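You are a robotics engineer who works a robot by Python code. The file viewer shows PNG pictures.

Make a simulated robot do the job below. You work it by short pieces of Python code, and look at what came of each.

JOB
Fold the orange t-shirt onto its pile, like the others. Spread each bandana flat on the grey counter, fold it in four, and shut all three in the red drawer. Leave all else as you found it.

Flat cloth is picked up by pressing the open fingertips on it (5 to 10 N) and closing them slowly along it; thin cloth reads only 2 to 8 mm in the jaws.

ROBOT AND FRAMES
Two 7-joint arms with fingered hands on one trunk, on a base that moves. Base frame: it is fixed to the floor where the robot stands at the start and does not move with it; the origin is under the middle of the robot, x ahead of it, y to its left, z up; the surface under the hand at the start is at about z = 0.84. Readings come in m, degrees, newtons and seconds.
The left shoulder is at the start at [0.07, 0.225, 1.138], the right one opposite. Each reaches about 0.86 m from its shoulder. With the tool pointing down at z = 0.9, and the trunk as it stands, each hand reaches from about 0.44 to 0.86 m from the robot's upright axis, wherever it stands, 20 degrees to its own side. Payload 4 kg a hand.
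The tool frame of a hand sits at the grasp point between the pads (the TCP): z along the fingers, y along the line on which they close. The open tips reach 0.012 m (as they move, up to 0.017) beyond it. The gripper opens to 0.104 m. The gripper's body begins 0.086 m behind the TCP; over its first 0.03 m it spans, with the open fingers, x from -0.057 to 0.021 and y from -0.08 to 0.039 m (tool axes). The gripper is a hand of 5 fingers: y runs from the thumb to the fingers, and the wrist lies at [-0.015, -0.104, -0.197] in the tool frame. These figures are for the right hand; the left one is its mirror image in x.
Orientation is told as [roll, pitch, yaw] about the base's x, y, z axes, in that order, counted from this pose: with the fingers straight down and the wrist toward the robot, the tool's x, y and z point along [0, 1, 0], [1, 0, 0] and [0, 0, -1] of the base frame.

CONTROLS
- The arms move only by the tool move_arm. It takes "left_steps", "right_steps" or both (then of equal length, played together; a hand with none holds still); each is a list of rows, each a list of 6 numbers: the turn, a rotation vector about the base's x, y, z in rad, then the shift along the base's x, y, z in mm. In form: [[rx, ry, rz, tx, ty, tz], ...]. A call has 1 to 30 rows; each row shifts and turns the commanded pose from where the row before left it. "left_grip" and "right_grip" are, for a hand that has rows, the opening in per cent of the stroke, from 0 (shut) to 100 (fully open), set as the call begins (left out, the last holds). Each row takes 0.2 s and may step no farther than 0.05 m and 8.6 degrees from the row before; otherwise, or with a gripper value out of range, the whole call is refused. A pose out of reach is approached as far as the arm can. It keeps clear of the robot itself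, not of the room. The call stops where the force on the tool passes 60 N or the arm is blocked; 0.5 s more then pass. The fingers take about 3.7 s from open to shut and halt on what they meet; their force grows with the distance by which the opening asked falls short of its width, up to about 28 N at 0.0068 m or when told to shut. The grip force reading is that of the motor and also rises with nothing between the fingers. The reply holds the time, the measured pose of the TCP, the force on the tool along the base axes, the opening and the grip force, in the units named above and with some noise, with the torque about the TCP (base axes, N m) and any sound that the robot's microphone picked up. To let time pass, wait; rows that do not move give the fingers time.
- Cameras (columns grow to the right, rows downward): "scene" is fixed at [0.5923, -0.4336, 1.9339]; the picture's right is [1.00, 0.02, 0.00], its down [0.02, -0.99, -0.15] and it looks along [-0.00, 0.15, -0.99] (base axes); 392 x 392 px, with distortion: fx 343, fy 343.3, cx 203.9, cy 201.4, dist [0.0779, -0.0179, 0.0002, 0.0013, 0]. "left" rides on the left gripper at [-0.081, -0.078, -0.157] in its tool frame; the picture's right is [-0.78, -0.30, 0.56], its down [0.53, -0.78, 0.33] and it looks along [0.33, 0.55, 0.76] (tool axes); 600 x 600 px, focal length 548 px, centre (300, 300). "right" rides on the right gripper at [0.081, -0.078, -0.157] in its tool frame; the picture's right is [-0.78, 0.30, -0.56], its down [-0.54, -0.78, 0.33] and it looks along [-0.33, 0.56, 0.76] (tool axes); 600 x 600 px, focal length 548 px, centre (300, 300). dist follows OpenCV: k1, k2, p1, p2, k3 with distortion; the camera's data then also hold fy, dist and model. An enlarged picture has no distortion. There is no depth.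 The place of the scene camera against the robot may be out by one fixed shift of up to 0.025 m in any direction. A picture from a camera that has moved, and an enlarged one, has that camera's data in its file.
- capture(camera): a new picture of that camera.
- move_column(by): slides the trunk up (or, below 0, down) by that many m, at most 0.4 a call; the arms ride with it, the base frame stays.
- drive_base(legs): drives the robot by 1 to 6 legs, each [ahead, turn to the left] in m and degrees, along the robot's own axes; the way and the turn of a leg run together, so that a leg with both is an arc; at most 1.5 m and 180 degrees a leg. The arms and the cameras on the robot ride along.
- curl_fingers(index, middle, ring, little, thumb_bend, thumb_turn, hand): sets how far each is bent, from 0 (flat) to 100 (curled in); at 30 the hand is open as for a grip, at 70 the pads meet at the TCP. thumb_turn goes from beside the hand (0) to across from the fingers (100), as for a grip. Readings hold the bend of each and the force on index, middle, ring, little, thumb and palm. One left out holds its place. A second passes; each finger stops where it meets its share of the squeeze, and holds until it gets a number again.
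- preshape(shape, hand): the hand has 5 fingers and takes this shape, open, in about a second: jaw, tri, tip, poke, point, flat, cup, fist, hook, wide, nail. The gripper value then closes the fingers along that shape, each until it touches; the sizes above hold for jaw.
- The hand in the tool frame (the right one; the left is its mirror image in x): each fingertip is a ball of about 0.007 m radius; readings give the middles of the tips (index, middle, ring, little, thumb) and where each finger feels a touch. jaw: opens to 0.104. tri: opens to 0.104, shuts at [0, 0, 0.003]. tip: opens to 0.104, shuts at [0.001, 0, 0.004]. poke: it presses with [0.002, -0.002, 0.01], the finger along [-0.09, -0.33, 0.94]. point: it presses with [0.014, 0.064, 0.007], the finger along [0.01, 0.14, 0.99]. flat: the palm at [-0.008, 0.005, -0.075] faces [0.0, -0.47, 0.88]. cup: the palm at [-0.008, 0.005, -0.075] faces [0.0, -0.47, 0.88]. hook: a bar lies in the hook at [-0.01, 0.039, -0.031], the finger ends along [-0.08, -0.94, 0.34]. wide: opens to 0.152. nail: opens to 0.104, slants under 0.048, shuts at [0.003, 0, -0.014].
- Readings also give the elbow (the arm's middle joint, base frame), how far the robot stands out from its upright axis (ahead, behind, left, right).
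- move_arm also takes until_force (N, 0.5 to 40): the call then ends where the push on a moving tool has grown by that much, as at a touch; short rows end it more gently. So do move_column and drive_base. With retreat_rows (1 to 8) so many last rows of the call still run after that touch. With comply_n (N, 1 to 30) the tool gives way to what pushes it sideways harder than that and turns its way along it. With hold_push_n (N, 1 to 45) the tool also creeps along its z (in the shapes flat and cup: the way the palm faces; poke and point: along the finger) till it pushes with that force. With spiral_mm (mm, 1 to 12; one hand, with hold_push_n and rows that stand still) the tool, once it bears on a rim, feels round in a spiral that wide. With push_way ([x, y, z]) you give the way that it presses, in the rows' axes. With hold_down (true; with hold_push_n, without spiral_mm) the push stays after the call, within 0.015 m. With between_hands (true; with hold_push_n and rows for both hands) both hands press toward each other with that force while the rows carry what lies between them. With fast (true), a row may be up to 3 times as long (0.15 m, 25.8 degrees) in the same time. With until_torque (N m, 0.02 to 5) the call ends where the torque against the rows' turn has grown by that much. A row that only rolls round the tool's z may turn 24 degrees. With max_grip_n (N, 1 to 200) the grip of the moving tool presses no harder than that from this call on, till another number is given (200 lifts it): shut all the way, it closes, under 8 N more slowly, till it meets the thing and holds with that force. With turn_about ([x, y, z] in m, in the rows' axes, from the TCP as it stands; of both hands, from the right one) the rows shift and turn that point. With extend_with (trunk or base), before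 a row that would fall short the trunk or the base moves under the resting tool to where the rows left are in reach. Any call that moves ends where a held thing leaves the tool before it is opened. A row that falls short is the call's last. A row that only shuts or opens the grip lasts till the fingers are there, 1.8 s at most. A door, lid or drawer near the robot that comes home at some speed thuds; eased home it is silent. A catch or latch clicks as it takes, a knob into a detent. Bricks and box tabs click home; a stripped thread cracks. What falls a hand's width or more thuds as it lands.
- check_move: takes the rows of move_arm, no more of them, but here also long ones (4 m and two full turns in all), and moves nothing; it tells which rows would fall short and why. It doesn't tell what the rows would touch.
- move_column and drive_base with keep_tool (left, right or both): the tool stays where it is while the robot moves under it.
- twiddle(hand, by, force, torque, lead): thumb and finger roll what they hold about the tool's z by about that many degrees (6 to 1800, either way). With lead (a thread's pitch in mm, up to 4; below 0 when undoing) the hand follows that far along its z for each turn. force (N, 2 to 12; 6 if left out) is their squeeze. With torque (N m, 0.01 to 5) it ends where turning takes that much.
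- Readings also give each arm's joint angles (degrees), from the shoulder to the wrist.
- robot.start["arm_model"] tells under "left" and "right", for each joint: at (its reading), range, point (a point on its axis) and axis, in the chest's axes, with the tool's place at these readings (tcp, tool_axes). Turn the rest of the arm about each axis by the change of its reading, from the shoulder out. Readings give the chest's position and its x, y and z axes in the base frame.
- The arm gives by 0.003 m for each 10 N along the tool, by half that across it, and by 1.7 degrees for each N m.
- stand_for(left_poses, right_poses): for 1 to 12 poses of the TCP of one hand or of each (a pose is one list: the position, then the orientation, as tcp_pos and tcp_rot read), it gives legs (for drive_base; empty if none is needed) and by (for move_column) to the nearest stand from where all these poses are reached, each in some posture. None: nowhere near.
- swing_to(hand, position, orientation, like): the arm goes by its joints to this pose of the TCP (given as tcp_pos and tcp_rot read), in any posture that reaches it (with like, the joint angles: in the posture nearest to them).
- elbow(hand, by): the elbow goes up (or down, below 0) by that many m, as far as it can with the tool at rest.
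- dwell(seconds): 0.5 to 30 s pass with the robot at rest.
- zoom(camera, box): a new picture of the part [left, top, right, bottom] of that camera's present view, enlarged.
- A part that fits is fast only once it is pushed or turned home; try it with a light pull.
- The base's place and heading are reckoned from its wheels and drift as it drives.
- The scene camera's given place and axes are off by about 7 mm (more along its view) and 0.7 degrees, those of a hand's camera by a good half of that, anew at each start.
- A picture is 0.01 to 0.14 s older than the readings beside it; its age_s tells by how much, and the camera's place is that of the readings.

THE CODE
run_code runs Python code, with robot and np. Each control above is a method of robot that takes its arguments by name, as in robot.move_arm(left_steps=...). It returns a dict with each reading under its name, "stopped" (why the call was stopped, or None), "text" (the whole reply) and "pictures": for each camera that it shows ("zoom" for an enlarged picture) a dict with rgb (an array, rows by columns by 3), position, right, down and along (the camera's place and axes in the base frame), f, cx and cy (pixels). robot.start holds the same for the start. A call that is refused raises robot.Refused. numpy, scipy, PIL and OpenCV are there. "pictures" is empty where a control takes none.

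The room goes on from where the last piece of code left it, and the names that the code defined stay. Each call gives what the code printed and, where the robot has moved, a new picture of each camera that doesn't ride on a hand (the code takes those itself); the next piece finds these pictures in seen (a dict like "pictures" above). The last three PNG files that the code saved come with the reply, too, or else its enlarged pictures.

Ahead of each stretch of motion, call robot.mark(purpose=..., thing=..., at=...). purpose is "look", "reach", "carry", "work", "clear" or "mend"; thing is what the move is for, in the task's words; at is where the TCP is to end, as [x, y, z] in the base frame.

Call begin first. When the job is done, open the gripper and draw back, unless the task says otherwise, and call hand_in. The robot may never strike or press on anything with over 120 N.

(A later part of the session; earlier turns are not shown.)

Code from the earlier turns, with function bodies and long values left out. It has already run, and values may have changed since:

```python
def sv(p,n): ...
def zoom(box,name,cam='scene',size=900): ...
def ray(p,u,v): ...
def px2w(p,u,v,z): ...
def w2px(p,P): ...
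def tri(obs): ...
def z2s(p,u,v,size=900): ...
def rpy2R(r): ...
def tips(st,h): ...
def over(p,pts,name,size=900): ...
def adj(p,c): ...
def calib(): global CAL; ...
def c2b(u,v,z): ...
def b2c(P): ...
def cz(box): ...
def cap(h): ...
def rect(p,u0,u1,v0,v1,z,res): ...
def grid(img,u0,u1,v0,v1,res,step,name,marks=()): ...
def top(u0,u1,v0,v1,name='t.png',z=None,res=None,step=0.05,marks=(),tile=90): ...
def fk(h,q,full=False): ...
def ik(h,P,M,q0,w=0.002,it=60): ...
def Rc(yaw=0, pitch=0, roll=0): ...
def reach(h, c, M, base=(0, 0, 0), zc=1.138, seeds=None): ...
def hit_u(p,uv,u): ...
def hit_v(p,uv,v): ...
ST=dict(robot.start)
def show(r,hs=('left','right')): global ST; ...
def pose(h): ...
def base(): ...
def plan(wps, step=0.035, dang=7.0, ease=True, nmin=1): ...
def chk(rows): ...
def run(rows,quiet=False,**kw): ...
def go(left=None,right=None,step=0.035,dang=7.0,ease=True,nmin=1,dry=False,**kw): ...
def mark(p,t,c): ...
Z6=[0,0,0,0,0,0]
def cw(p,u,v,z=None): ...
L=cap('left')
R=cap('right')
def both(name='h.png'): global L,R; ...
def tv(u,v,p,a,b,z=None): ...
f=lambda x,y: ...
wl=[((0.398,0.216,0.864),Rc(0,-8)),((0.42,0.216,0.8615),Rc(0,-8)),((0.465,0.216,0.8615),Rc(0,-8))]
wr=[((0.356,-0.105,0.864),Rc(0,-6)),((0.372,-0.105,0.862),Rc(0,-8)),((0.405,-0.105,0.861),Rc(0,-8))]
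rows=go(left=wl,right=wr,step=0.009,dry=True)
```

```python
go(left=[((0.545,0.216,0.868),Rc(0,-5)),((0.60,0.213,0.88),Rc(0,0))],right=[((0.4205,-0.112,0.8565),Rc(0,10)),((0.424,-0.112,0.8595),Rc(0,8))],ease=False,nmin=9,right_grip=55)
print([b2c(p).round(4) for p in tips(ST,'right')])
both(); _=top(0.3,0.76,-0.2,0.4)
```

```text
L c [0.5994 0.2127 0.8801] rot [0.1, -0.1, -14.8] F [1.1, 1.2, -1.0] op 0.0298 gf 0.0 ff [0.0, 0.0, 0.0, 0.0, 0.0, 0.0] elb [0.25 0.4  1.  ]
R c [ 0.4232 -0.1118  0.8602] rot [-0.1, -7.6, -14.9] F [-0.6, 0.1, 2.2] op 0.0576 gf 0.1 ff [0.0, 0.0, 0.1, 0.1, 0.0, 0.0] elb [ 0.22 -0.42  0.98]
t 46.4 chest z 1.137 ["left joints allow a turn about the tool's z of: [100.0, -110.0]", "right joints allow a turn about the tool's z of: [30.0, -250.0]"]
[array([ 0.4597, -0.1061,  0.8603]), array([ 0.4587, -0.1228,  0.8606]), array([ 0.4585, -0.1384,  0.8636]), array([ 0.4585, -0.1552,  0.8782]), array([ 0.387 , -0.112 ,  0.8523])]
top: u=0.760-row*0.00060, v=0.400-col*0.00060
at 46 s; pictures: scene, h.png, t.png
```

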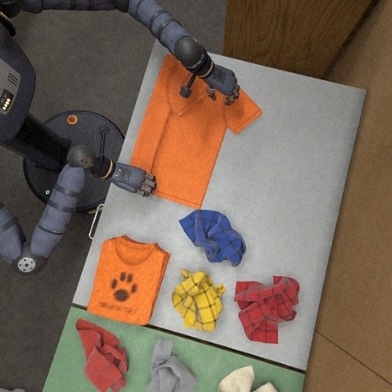

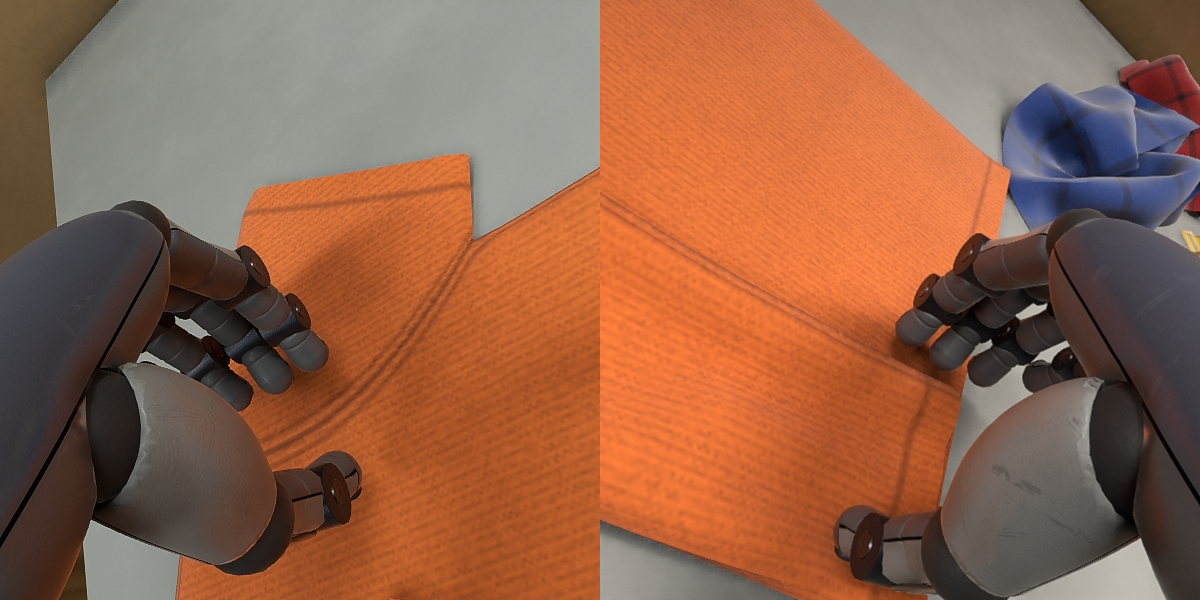

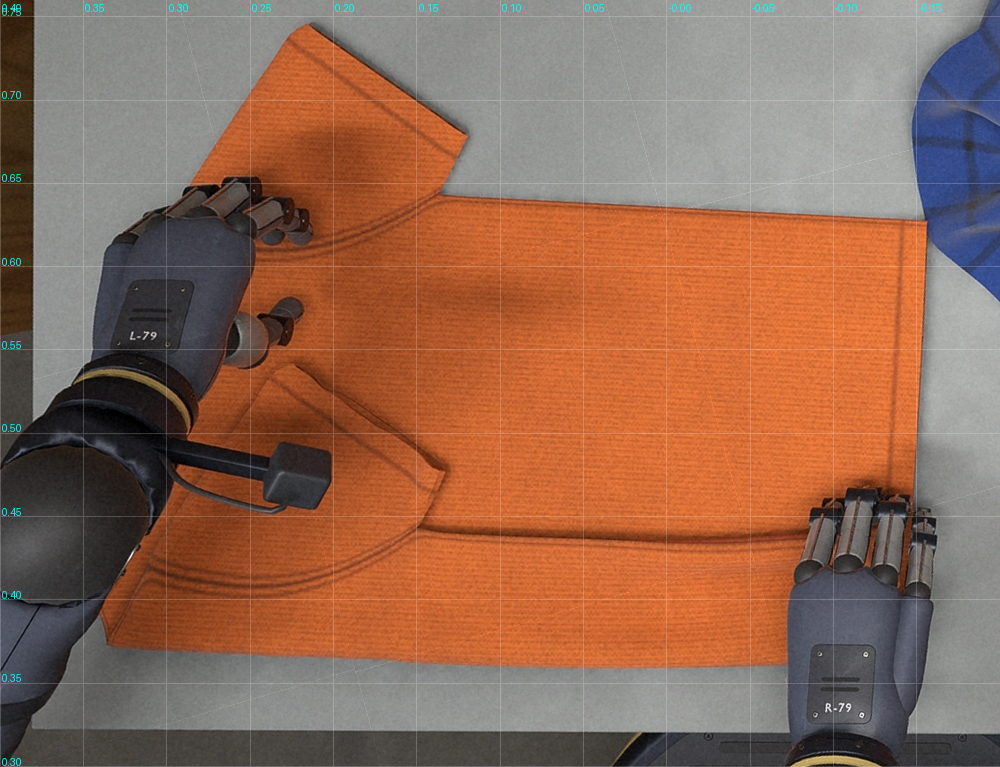

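```python
mark('reach','orange t-shirt',(0.727,0.2,0.858))
wl=[((0.61,0.212,0.881),Rc()),((0.68,0.204,0.878),Rc(-2)),((0.727,0.2,0.860),Rc(-3))]
wr=[((0.43,-0.112,0.878),Rc(0,6)),((0.56,-0.117,0.882),Rc(-2)),((0.622,-0.12,0.860),Rc(-3))]
rows=go(left=wl,right=wr,dry=True)
run(rows,right_grip=28); both()
print([b2c(p).round(4) for h in('left','right') for p in tips(ST,h)])
```

```text
9 rows every row is in reach
left fingertips at the last pose, as now bent (base frame): [[0.774, -0.003, 0.856], [0.779, 0.013, 0.856], [0.784, 0.029, 0.86], [0.791, 0.043, 0.872], [0.733, 0.016, 0.857]]
right fingertips at the last pose, as now bent (base frame): [[0.608, -0.28, 0.855], [0.602, -0.296, 0.855], [0.598, -0.311, 0.858], [0.595, -0.327, 0.872], [0.537, -0.263, 0.855]]
L c [0.7281 0.2002 0.8598] rot [-0.1, 0.2, -17.6] F [0.3, 0.9, 0.3] op 0.0298 gf 0.1 ff [0.0, 0.0, 0.0, 0.0, 0.1, 0.0] elb [0.32 0.27 1.06]
R c [ 0.623  -0.1205  0.858 ] rot [0.0, -0.1, -17.4] F [-0.7, 0.6, 0.9] op 0.0293 gf 0.2 ff [0.0, 0.0, 0.1, 0.1, 0.0, 0.0] elb [ 0.29 -0.34  1.02]
t 48.5 chest z 1.1368 ["left joints allow a turn about the tool's z of: [10.0, -30.0]", "right joints allow a turn about the tool's z of: [80.0, -90.0]"]
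[array([0.7496, 0.193 , 0.8555]), array([0.7509, 0.2101, 0.8559]), array([0.7509, 0.2261, 0.8597]), array([0.7547, 0.2413, 0.8717]), array([0.7049, 0.2019, 0.856 ]), array([ 0.6445, -0.1158,  0.8539]), array([ 0.6443, -0.132 ,  0.8532]), array([ 0.6432, -0.1487,  0.8568]), array([ 0.6449, -0.1642,  0.8712]), array([ 0.6009, -0.1193,  0.8549])]
at 49 s; pictures: scene, h.png
```

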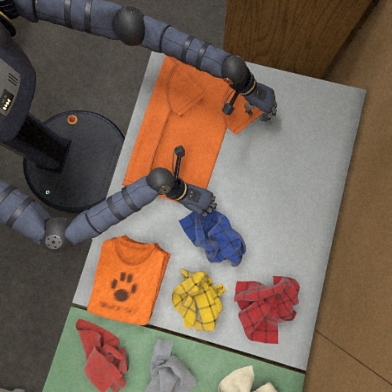

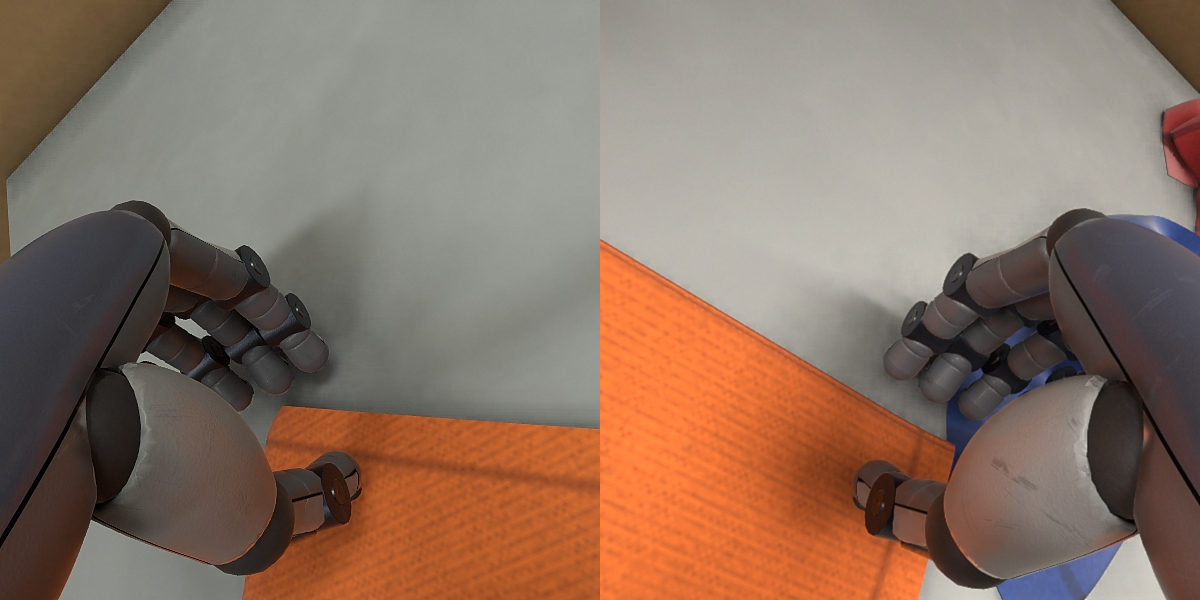

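```python
print(cw(L,284,406),cw(L,400,413),cw(R,280,408),cw(R,354,447))
def pinch(hs,f=7,n=5):
    kw={}
    for h in hs:
        dz=min(0,0.8535-pose(h)[0][2])*1000 if pose(h)[0][2]<0.866 else 0
        kw[h+'_steps']=[[0,0,0,0,0,dz*0.6],[0,0,0,0,0,dz*0.4]]+[Z6]*2
    show(robot.move_arm(**kw,hold_push_n=f),hs)
    kw={h+'_steps':[Z6]*n for h in hs}; kw.update({h+'_grip':0 for h in hs})
    show(robot.move_arm(**kw,hold_push_n=f),hs)
pinch(['left','right'])
mark('work','orange t-shirt',(0.71,0.2,0.885))
go(left=[((0.716,0.2,0.885),Rc(-3,3))],right=[((0.611,-0.12,0.88),Rc(-3,3))],step=0.011,ease=False)
both(); _=top(0.3,0.8,-0.2,0.4)
```

```text
[0.7441 0.2182 0.843 ] [0.7165 0.177  0.843 ] [ 0.6287 -0.1186  0.843 ] [ 0.6288 -0.1546  0.843 ]
L c [0.7269 0.1992 0.8526] rot [-0.1, 0.0, -17.6] F [1.5, -0.2, 7.1] op 0.0293 gf 0.1 ff [0.0, 0.1, 0.1, 0.0, 0.0, 0.0] elb [0.32 0.26 1.06]
R c [ 0.6226 -0.1203  0.853 ] rot [0.2, -0.3, -17.5] F [0.4, -0.8, 8.3] op 0.0288 gf 0.0 ff [0.0, 0.0, 0.0, 0.0, 0.1, 0.0] elb [ 0.29 -0.34  1.01]
t 49.8 chest z 1.1369 ['left_mean force: [1.32, -0.13, 6.79]', 'right_mean force: [0.39, -0.69, 7.1]', "left joints allow a turn about the tool's z of: [10.0, -30.0]", "right joints allow a turn about the tool's z of: [80.0, -90.0]"]
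L c [0.7273 0.1996 0.8525] rot [0.0, -0.2, -17.6] F [0.1, 2.3, 6.1] op 0.0 gf 28.0 ff [0.1, 4.1, 0.0, 0.0, 0.0, 0.1] elb [0.32 0.26 1.06]
R c [ 0.6224 -0.1205  0.8538] rot [0.2, -0.5, -17.4] F [-0.1, -1.1, 6.9] op 0.0 gf 28.3 ff [0.0, 0.1, 0.0, 0.0, 0.1, 0.1] elb [ 0.29 -0.34  1.01]
t 52.4 chest z 1.1368 ['left_mean force: [0.27, 1.48, 6.0]', 'left_touch: [-, [0.0073, 0.0018, 0.0126], -, -, -]', 'right_mean force: [-0.45, -0.88, 7.11]', "left joints allow a turn about the tool's z of: [10.0, -30.0]", "right joints allow a turn about the tool's z of: [80.0, -90.0]"]
L c [0.7156 0.2009 0.8787] rot [-0.1, -2.9, -17.5] F [1.0, 0.2, -1.1] op 0.0 gf 28.1 ff [0.0, 0.0, 0.0, 0.0, 0.0, 0.1] elb [0.3  0.3  1.04]
R c [ 0.6116 -0.1209  0.8743] rot [-0.4, -2.5, -17.7] F [0.2, -0.2, -1.0] op 0.0 gf 28.5 ff [0.0, 0.0, 0.0, 0.0, 0.0, 0.0] elb [ 0.29 -0.35  1.02]
t 53.7 chest z 1.1368 ["left joints allow a turn about the tool's z of: [30.0, -50.0]", "right joints allow a turn about the tool's z of: [90.0, -100.0]"]
top: u=0.800-row*0.00060, v=0.400-col*0.00060
at 55 s; pictures: scene, h.png, t.png
```

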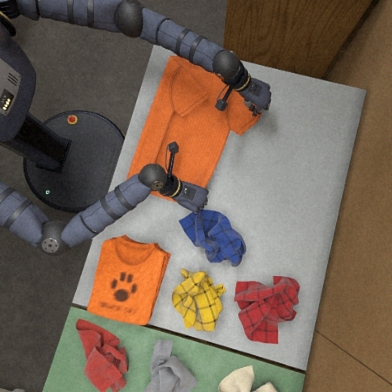

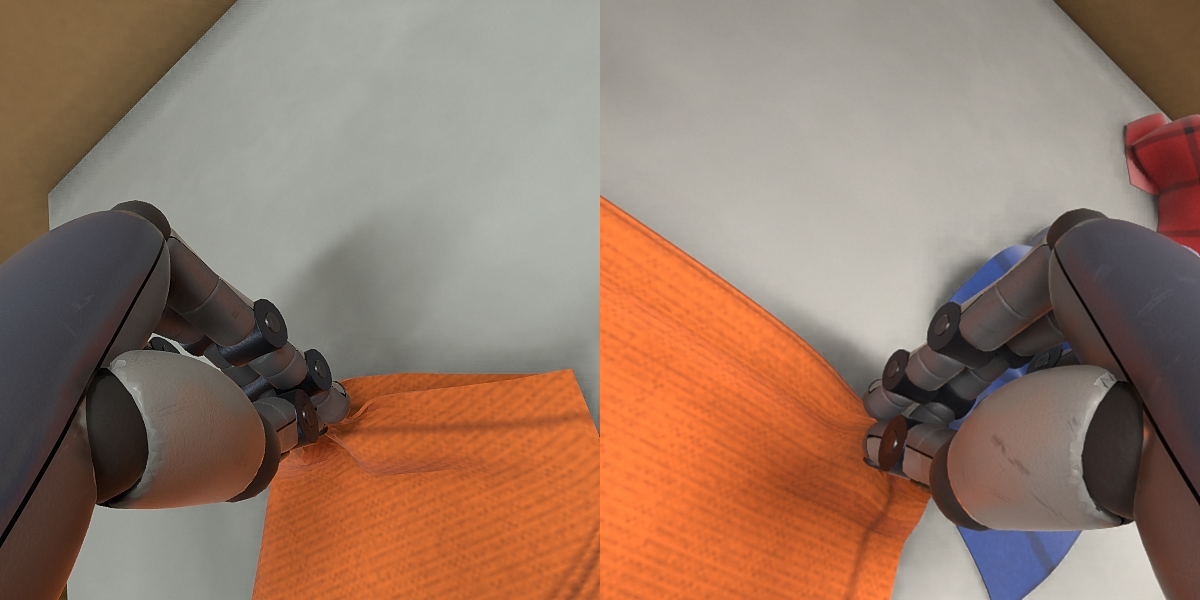

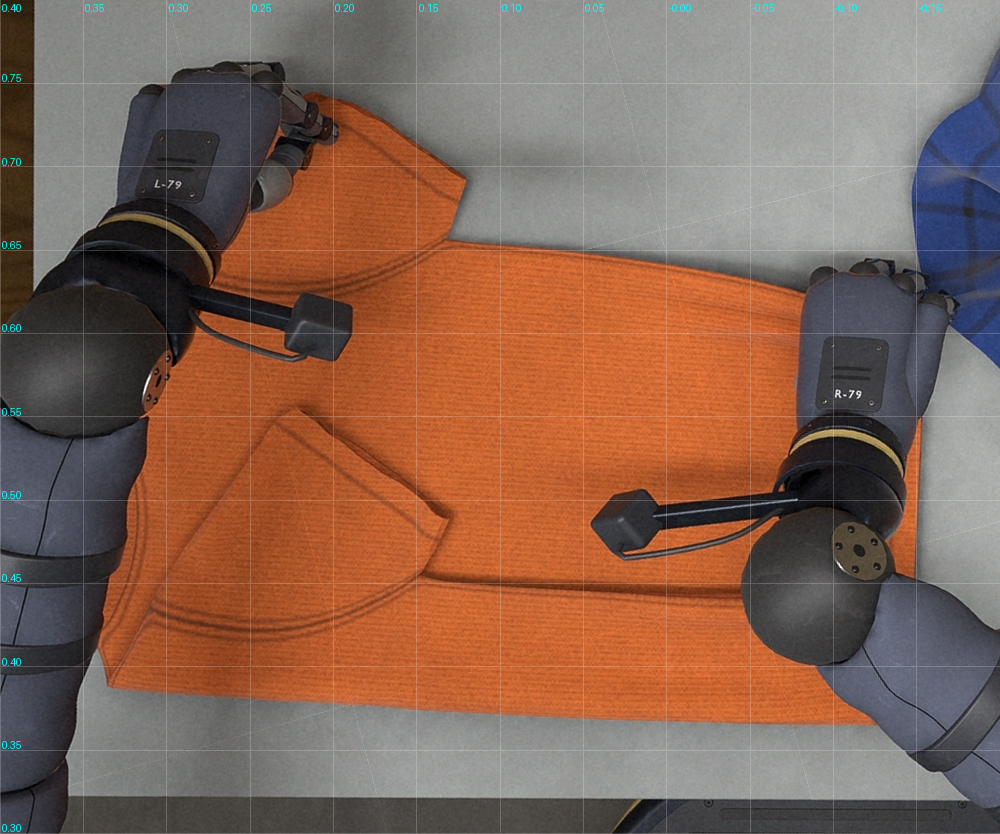

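```python
sv(robot.zoom(camera='left',box=[240,300,460,520])['pictures']['zoom'],'a.png')
_=zoom([220,85,280,145],'b.png',size=600)
print(ST['left_fingertips'],ST['left_bend'])
```

```text
[[-0.0073, -0.0001, 0.0027], [0.01, 0.0055, 0.0063], [0.0284, -0.0004, 0.0004], [0.043, 0.0015, -0.0141], [0.0016, 0.0017, 0.0012]] [71.0, 70.0, 72.0, 72.0, 70.0, 100.0]
at 55 s; pictures: a.png, b.png
```

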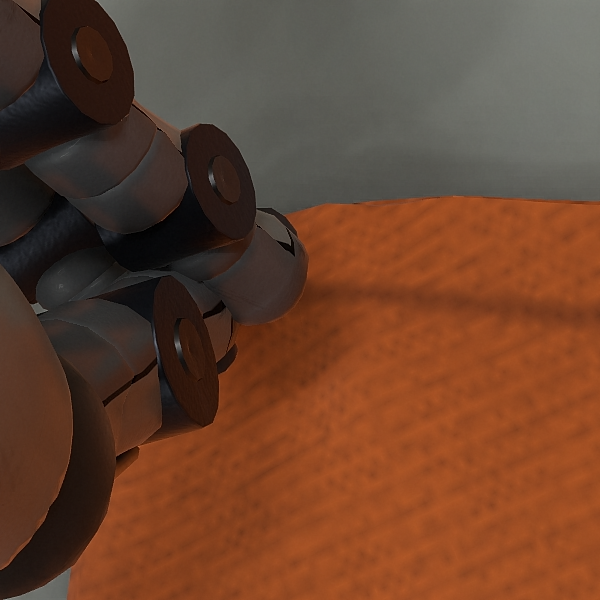

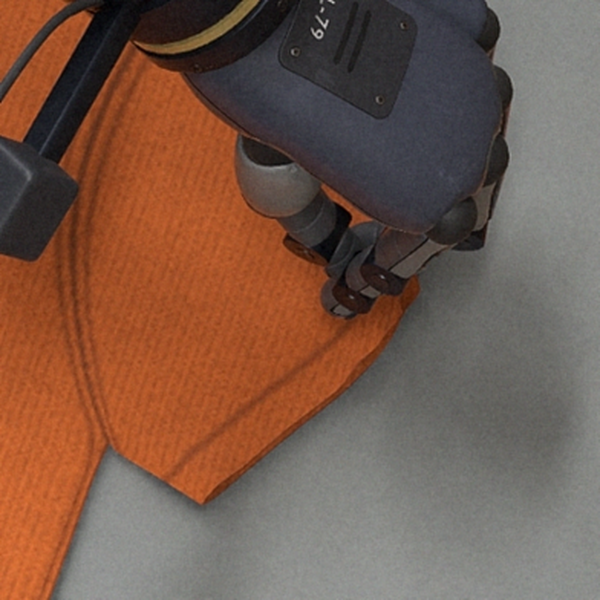

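```python
both(); _=top(0.5,0.8,-0.2,0.4)
print(ST['right_fingertips'])
```

```text
top: u=0.800-row*0.00060, v=0.400-col*0.00060
[[0.007, 0.0039, 0.0049], [-0.01, 0.002, 0.0058], [-0.0269, 0.0002, -0.0006], [-0.0435, 0.0014, -0.0124], [0.0009, -0.0078, 0.0039]]
at 55 s; pictures: h.png, t.png
```

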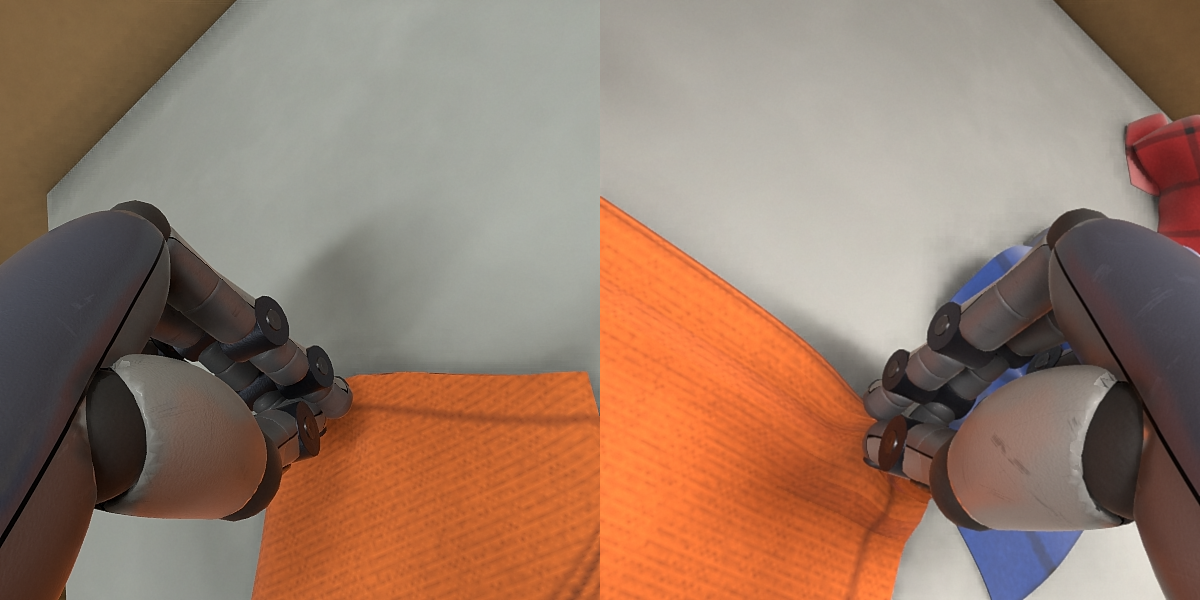

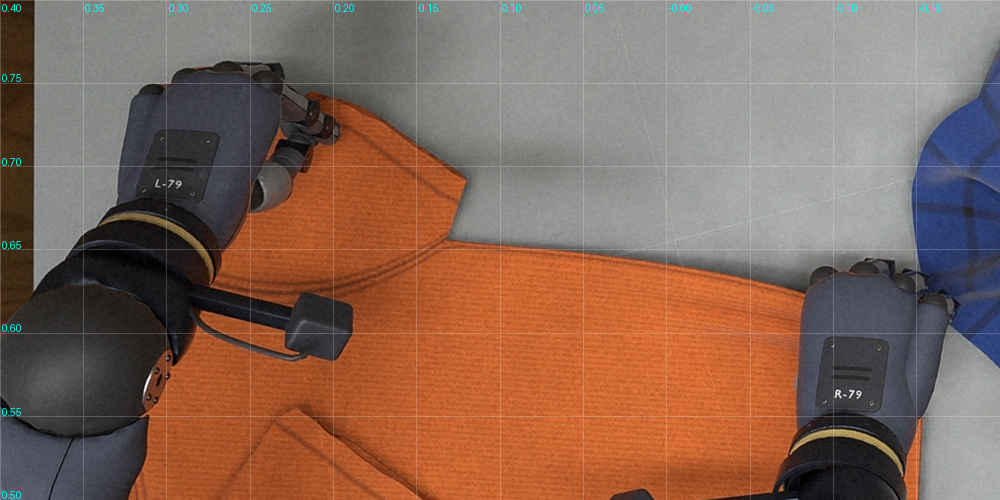

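```python
mark('mend','orange t-shirt',(0.709,0.2,0.855))
go(left=[((0.709,0.2,0.861),Rc(-3))],ease=False,nmin=6,left_grip=33)
print([b2c(p).round(4) for p in tips(ST,'left')])
pinch(['left'])
mark('work','orange t-shirt',(0.70,0.2,0.885))
go(left=[((0.70,0.2,0.885),Rc(-3,3))],step=0.011,ease=False)
print(ST['left_fingertips'])
_=top(0.3,0.8,-0.2,0.4); both()
```

```text
L c [0.7102 0.1993 0.86  ] rot [-0.2, -0.1, -18.0] F [0.3, 1.1, 0.4] op 0.036 gf 0.1 ff [0.0, 0.0, 0.1, 0.0, 0.1, 0.0] elb [0.31 0.3  1.04]
t 56.9 chest z 1.1368 ["left joints allow a turn about the tool's z of: [30.0, -50.0]"]
[array([0.7338, 0.1919, 0.8561]), array([0.7345, 0.209 , 0.8564]), array([0.7368, 0.225 , 0.8594]), array([0.7391, 0.2404, 0.8716]), array([0.6851, 0.2011, 0.8567])]
L c [0.7103 0.1988 0.8533] rot [-0.2, -0.4, -18.0] F [0.4, 1.0, 7.7] op 0.0336 gf 0.0 ff [0.0, 0.1, 0.0, 0.1, 0.0, 0.1] elb [0.31 0.3  1.03]
t 58.1 chest z 1.1368 ['left_mean force: [0.9, 1.27, 6.82]', 'right_mean force: [-0.13, -1.05, -0.02]', "left joints allow a turn about the tool's z of: [30.0, -50.0]"]
L c [0.7097 0.1977 0.8533] rot [0.0, 0.0, -18.1] F [-0.7, 0.2, 6.8] op 0.0 gf 27.8 ff [0.1, 0.1, 0.0, 0.0, 0.0, 0.1] elb [0.31 0.29 1.03]
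t 61.1 chest z 1.1368 ['left_mean force: [-0.6, 0.17, 6.83]', 'right_mean force: [0.36, -1.38, -0.35]', "left joints allow a turn about the tool's z of: [30.0, -50.0]"]
L c [0.6995 0.2019 0.8812] rot [0.0, -2.9, -17.5] F [1.2, 0.7, -0.1] op 0.0 gf 28.2 ff [0.1, 0.0, 0.0, 0.0, 0.0, 0.1] elb [0.3  0.32 1.03]
t 62.3 chest z 1.1368 ["left joints allow a turn about the tool's z of: [40.0, -60.0]"]
[[-0.0069, 0.0033, 0.004], [0.0112, 0.0018, 0.004], [0.0267, 0.0, 0.0014], [0.0432, 0.0021, -0.0122], [0.0017, -0.0078, 0.0042]]
top: u=0.800-row*0.00060, v=0.400-col*0.00060
at 65 s; pictures: scene, t.png, h.png
```

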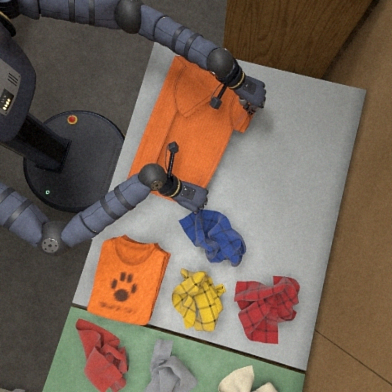

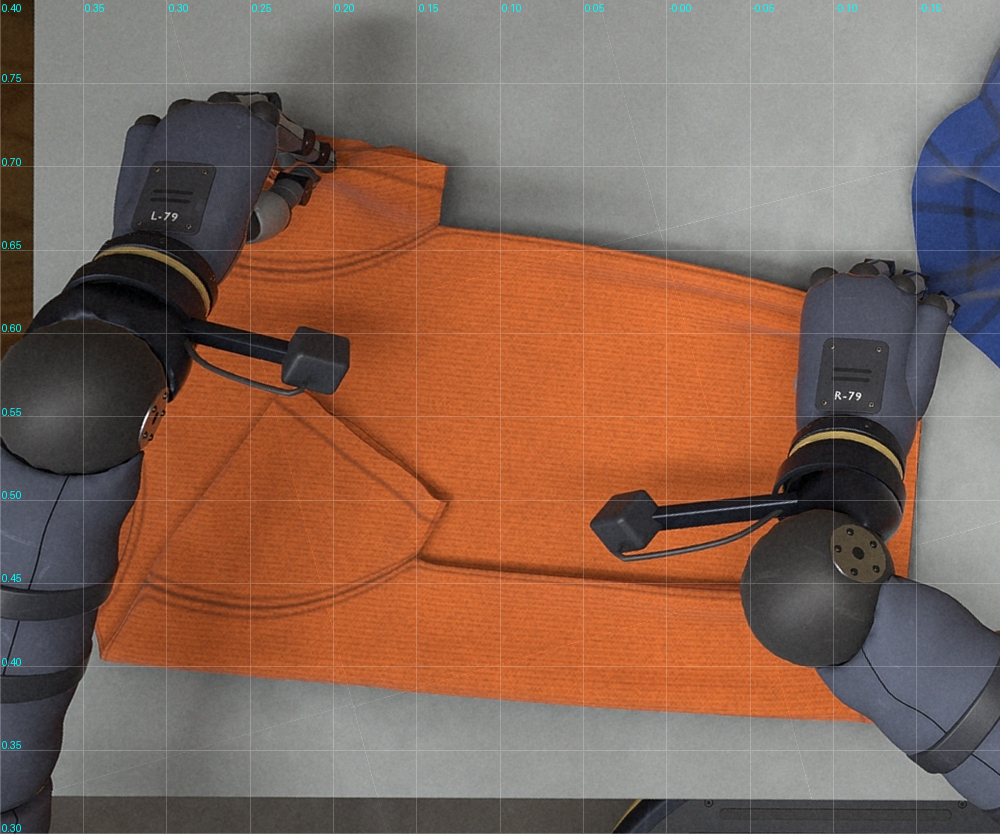

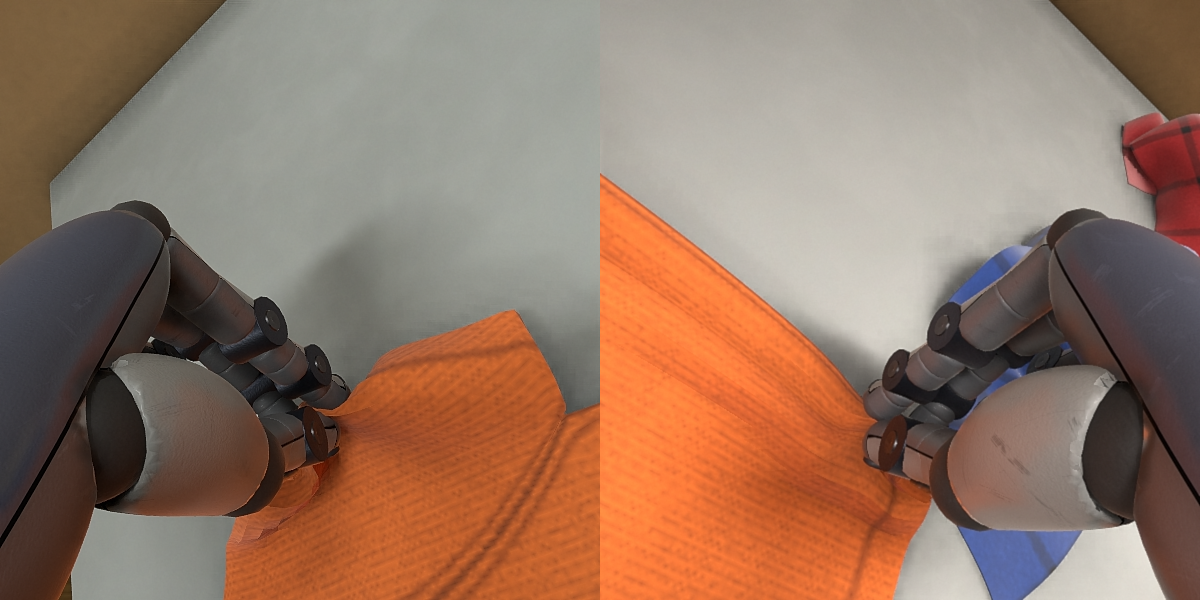

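```python
mark('work','orange t-shirt',(0.48,0.219,0.88))
y=-4.5
wl=[((0.655,0.205,0.935),Rc(y,10)),((0.585,0.211,0.962),Rc(y,20)),((0.515,0.216,0.932),Rc(y,30)),((0.482,0.219,0.882),Rc(y,36))]
wr=[((0.588,-0.119,0.903),Rc(y,10)),((0.552,-0.116,0.916),Rc(y,20)),((0.52,-0.113,0.902),Rc(y,30)),((0.505,-0.112,0.876),Rc(y,36))]
rows=go(left=wl,right=wr,step=0.02,dang=4,dry=True)
run(rows); _=top(0.25,0.75,-0.2,0.4); both()
```

```text
17 rows every row is in reach
left fingertips at the last pose, as now bent (base frame): [[0.525, 0.081, 0.88], [0.531, 0.099, 0.88], [0.532, 0.114, 0.881], [0.532, 0.132, 0.893], [0.52, 0.092, 0.876]]
right fingertips at the last pose, as now bent (base frame): [[0.468, -0.232, 0.874], [0.461, -0.247, 0.873], [0.451, -0.262, 0.876], [0.44, -0.275, 0.886], [0.457, -0.234, 0.868]]
L c [0.4823 0.219  0.8819] rot [-0.3, -35.8, -19.2] F [2.4, 0.2, -0.1] op 0.0 gf 27.9 ff [0.1, 0.1, 0.0, 0.0, 0.0, 0.0] elb [0.08 0.48 0.95]
R c [ 0.5054 -0.1118  0.8757] rot [-0.2, -35.9, -18.9] F [-0.4, 1.0, 0.4] op 0.0 gf 28.3 ff [0.2, 0.0, 0.0, 0.0, 0.1, 0.0] elb [ 0.21 -0.41  0.96]
t 68.5 chest z 1.1369 ["left joints allow a turn about the tool's z of: [50.0, -110.0]", "right joints allow a turn about the tool's z of: [80.0, -100.0]"]
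top: u=0.750-row*0.00060, v=0.400-col*0.00060
at 69 s; pictures: scene, t.png, h.png
```

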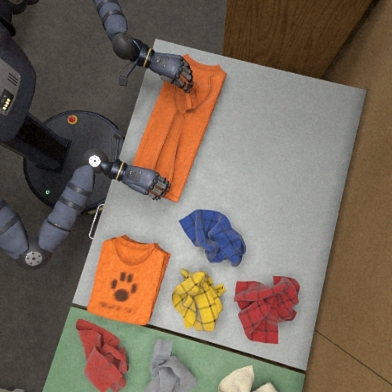

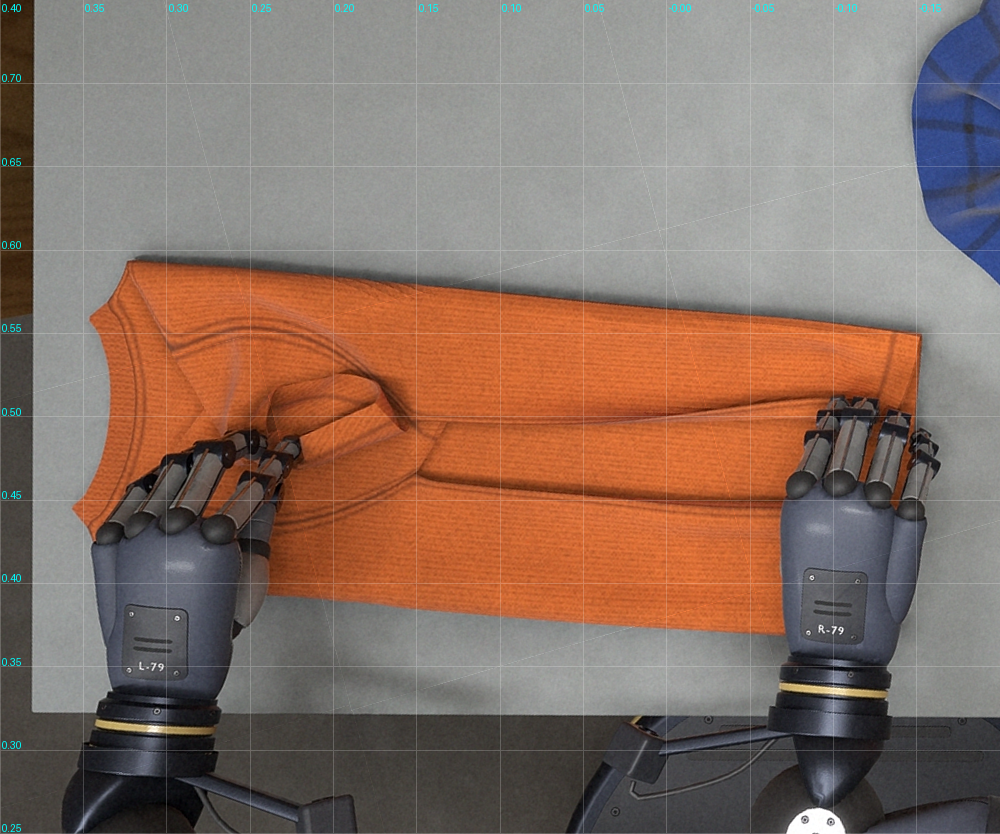

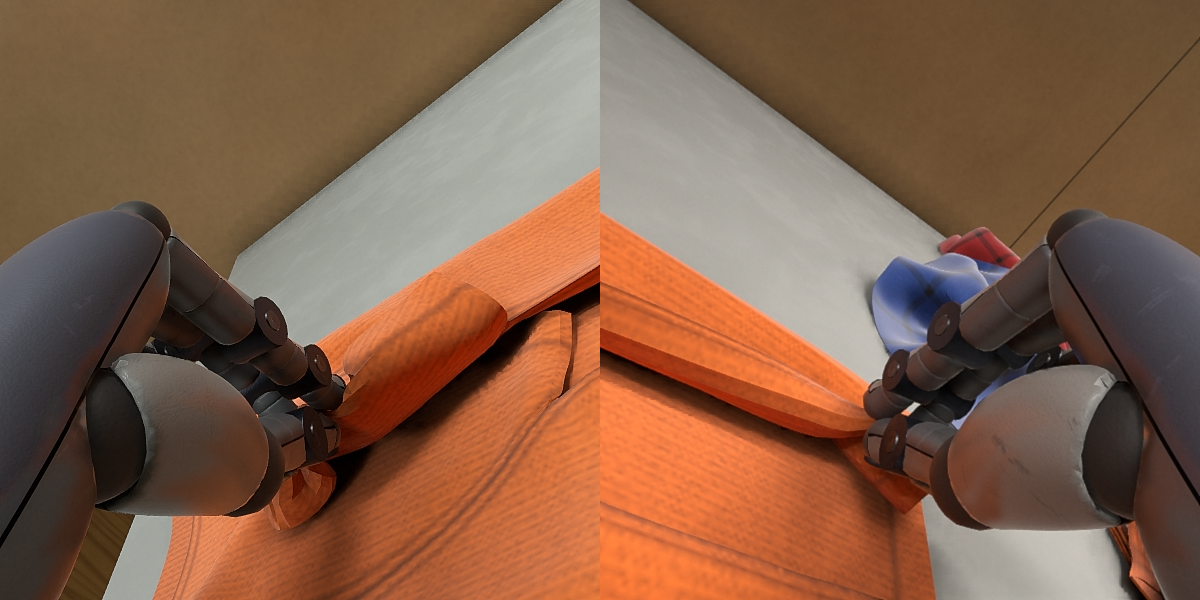

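```python
go(left=[((0.467,0.22,0.880),Rc(y,14))],right=[((0.49,-0.111,0.874),Rc(y,14))],ease=False,nmin=6,left_grip=25,right_grip=25)
_=top(0.25,0.75,-0.2,0.4); both()
print([b2c(p).round(4) for h in('left','right') for p in tips(ST,h)])
```

```text
L c [0.4683 0.2201 0.8793] rot [0.1, -14.0, -19.3] F [1.5, 1.3, 0.2] op 0.0266 gf 0.2 ff [0.0, 0.0, 0.0, 0.1, 0.0, 0.0] elb [0.13 0.48 0.98]
R c [ 0.4895 -0.1107  0.874 ] rot [0.2, -14.1, -19.3] F [-0.7, -1.3, 0.2] op 0.0278 gf 0.0 ff [0.0, 0.0, 0.0, 0.1, 0.0, 0.1] elb [ 0.24 -0.4   0.98]
t 70.3 chest z 1.1375 ["left joints allow a turn about the tool's z of: [230.0, -60.0]", "right joints allow a turn about the tool's z of: [90.0, -240.0]"]
top: u=0.750-row*0.00060, v=0.400-col*0.00060
[array([0.4876, 0.2128, 0.8814]), array([0.4897, 0.2292, 0.8804]), array([0.4909, 0.2457, 0.8837]), array([0.4909, 0.2605, 0.8965]), array([0.4487, 0.2218, 0.8721]), array([ 0.5098, -0.1059,  0.8747]), array([ 0.5095, -0.1232,  0.8746]), array([ 0.5067, -0.1388,  0.8784]), array([ 0.5055, -0.1557,  0.8915]), array([ 0.4697, -0.1095,  0.8655])]
at 70 s; pictures: scene, t.png, h.png
```

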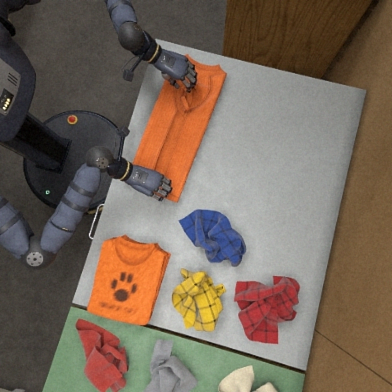

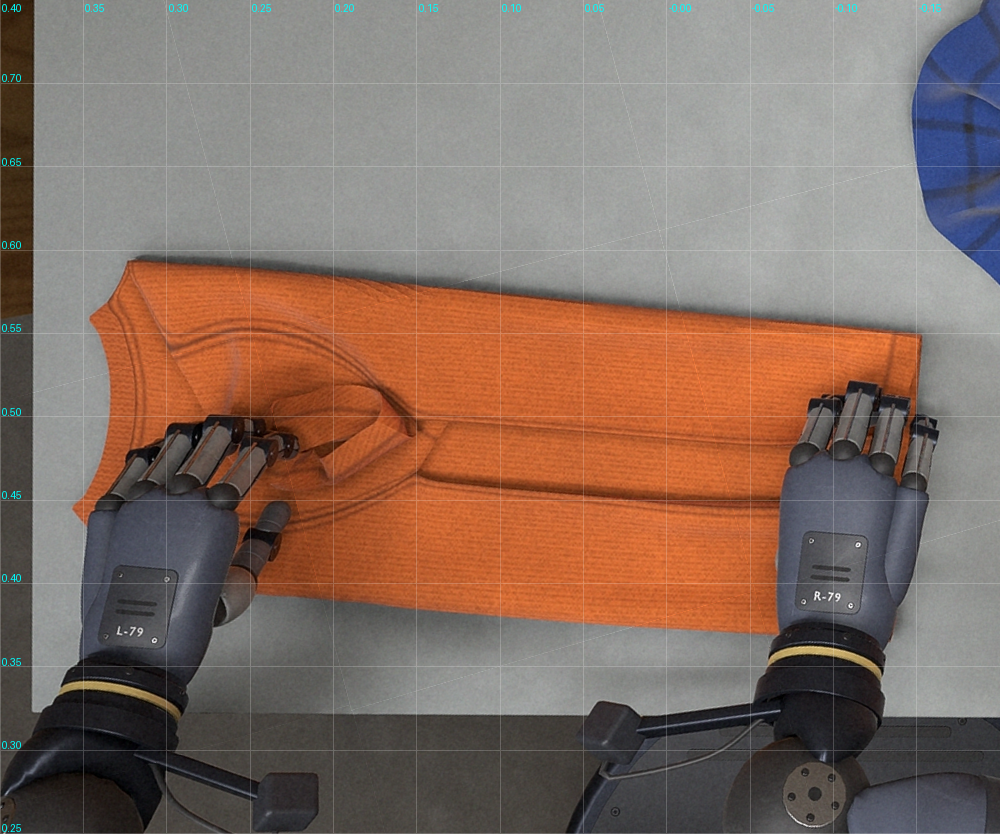

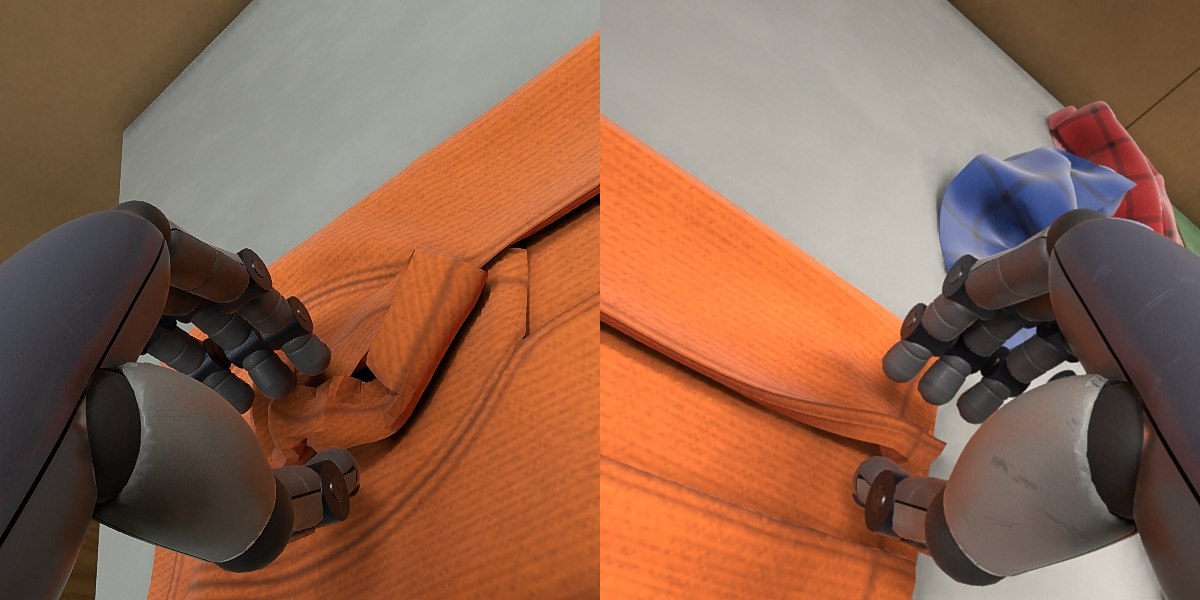

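```python
mark('work','orange t-shirt',(0.41,0.222,0.866))
wl=[((0.49,0.215,0.893),Rc(y,4)),((0.528,0.205,0.886),Rc(y,0)),((0.532,0.2,0.8665),Rc(y,0)),((0.50,0.203,0.8645),Rc(y,0))]
wr=[((0.475,-0.115,0.90),Rc(y,10)),((0.46,-0.17,0.94),Rc(y,5)),((0.45,-0.27,0.97),Rc(y,0)),((0.45,-0.37,0.99),Rc(y,0))]
go(left=wl,right=wr,step=0.024,left_grip=12)
_=top(0.3,0.65,-0.2,0.4); both()
for c,M in [((0.469,-0.128,0.855),Rc(-4.7,0,15)),((0.469,-0.128,0.855),Rc(-4.7,0,0)),((0.485,0.1,1.05),Rc(-4.7,0,-15)),((0.505,0.32,0.89),Rc(-4.7,0,-50))]:
    print(reach('left',c,M,base(),1.137,[ST['left_joint angles']]))
```

```text
L c [0.4988 0.2027 0.8651] rot [0.1, 0.0, -19.2] F [1.2, -0.5, -0.1] op 0.0125 gf 0.1 ff [0.0, 0.0, 0.0, 0.1, 0.0, 0.0] elb [0.19 0.44 0.98]
R c [ 0.4497 -0.3704  0.99  ] rot [0.1, 0.1, -19.1] F [-0.6, -0.4, 0.9] op 0.0278 gf 0.0 ff [0.1, 0.0, 0.0, 0.0, 0.0, 0.0] elb [ 0.1  -0.54  1.09]
t 73.9 chest z 1.1374 ["left joints allow a turn about the tool's z of: [200.0, -130.0]", "right joints allow a turn about the tool's z of: [150.0, -190.0]"]
top: u=0.650-row*0.00060, v=0.400-col*0.00060
(np.float64(0.0001), array([  60.,  -11.,  -71.,   76.,   14., -102.,   58.]), array([0.28, 0.14, 0.98]))
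(np.float64(0.0), array([ 55.,  -4., -65.,  86.,  16., -95.,  63.]), array([0.27, 0.18, 0.96]))
(np.float64(0.0002), array([  65.,   30.,  -38.,  110.,   54., -100.,   53.]), array([0.27, 0.37, 1.03]))
(np.float64(0.0001), array([ 28.,  56., -20.,  81., 106., -58.,   5.]), array([0.1 , 0.49, 0.98]))
at 74 s; pictures: scene, t.png, h.png
```

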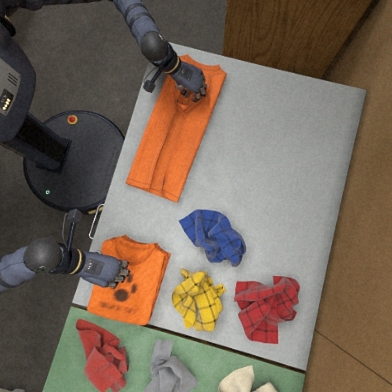

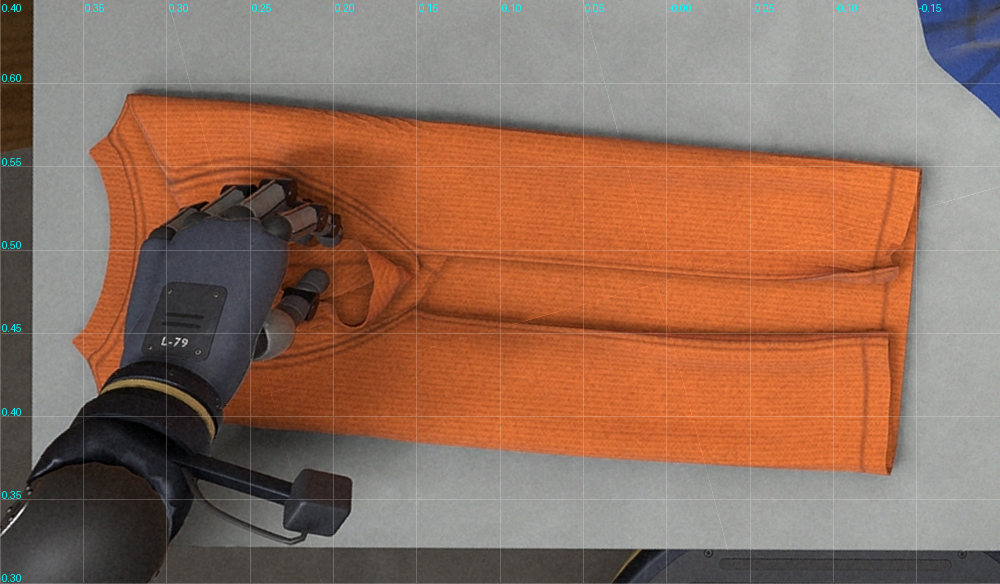

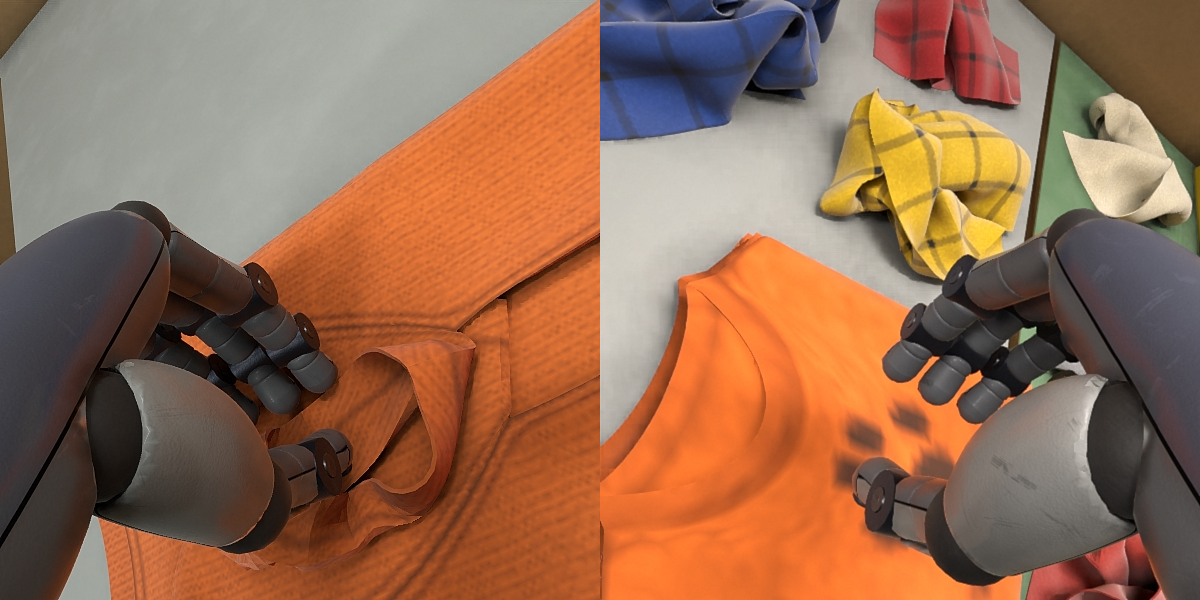

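```python
go(left=[((0.455,0.209,0.864),Rc(y,0)),((0.405,0.216,0.865),Rc(y,0))],step=0.011)
_=top(0.3,0.65,-0.2,0.4); both()
```

```text
L c [0.4057 0.2163 0.8654] rot [0.1, 0.0, -19.2] F [1.9, -0.1, 0.3] op 0.0125 gf 0.2 ff [0.1, 0.0, 0.0, 0.0, 0.1, 0.0] elb [0.13 0.49 0.99]
t 76.7 chest z 1.1376 ["left joints allow a turn about the tool's z of: [230.0, -40.0]"]
top: u=0.650-row*0.00060, v=0.400-col*0.00060
at 77 s; pictures: scene, t.png, h.png
```

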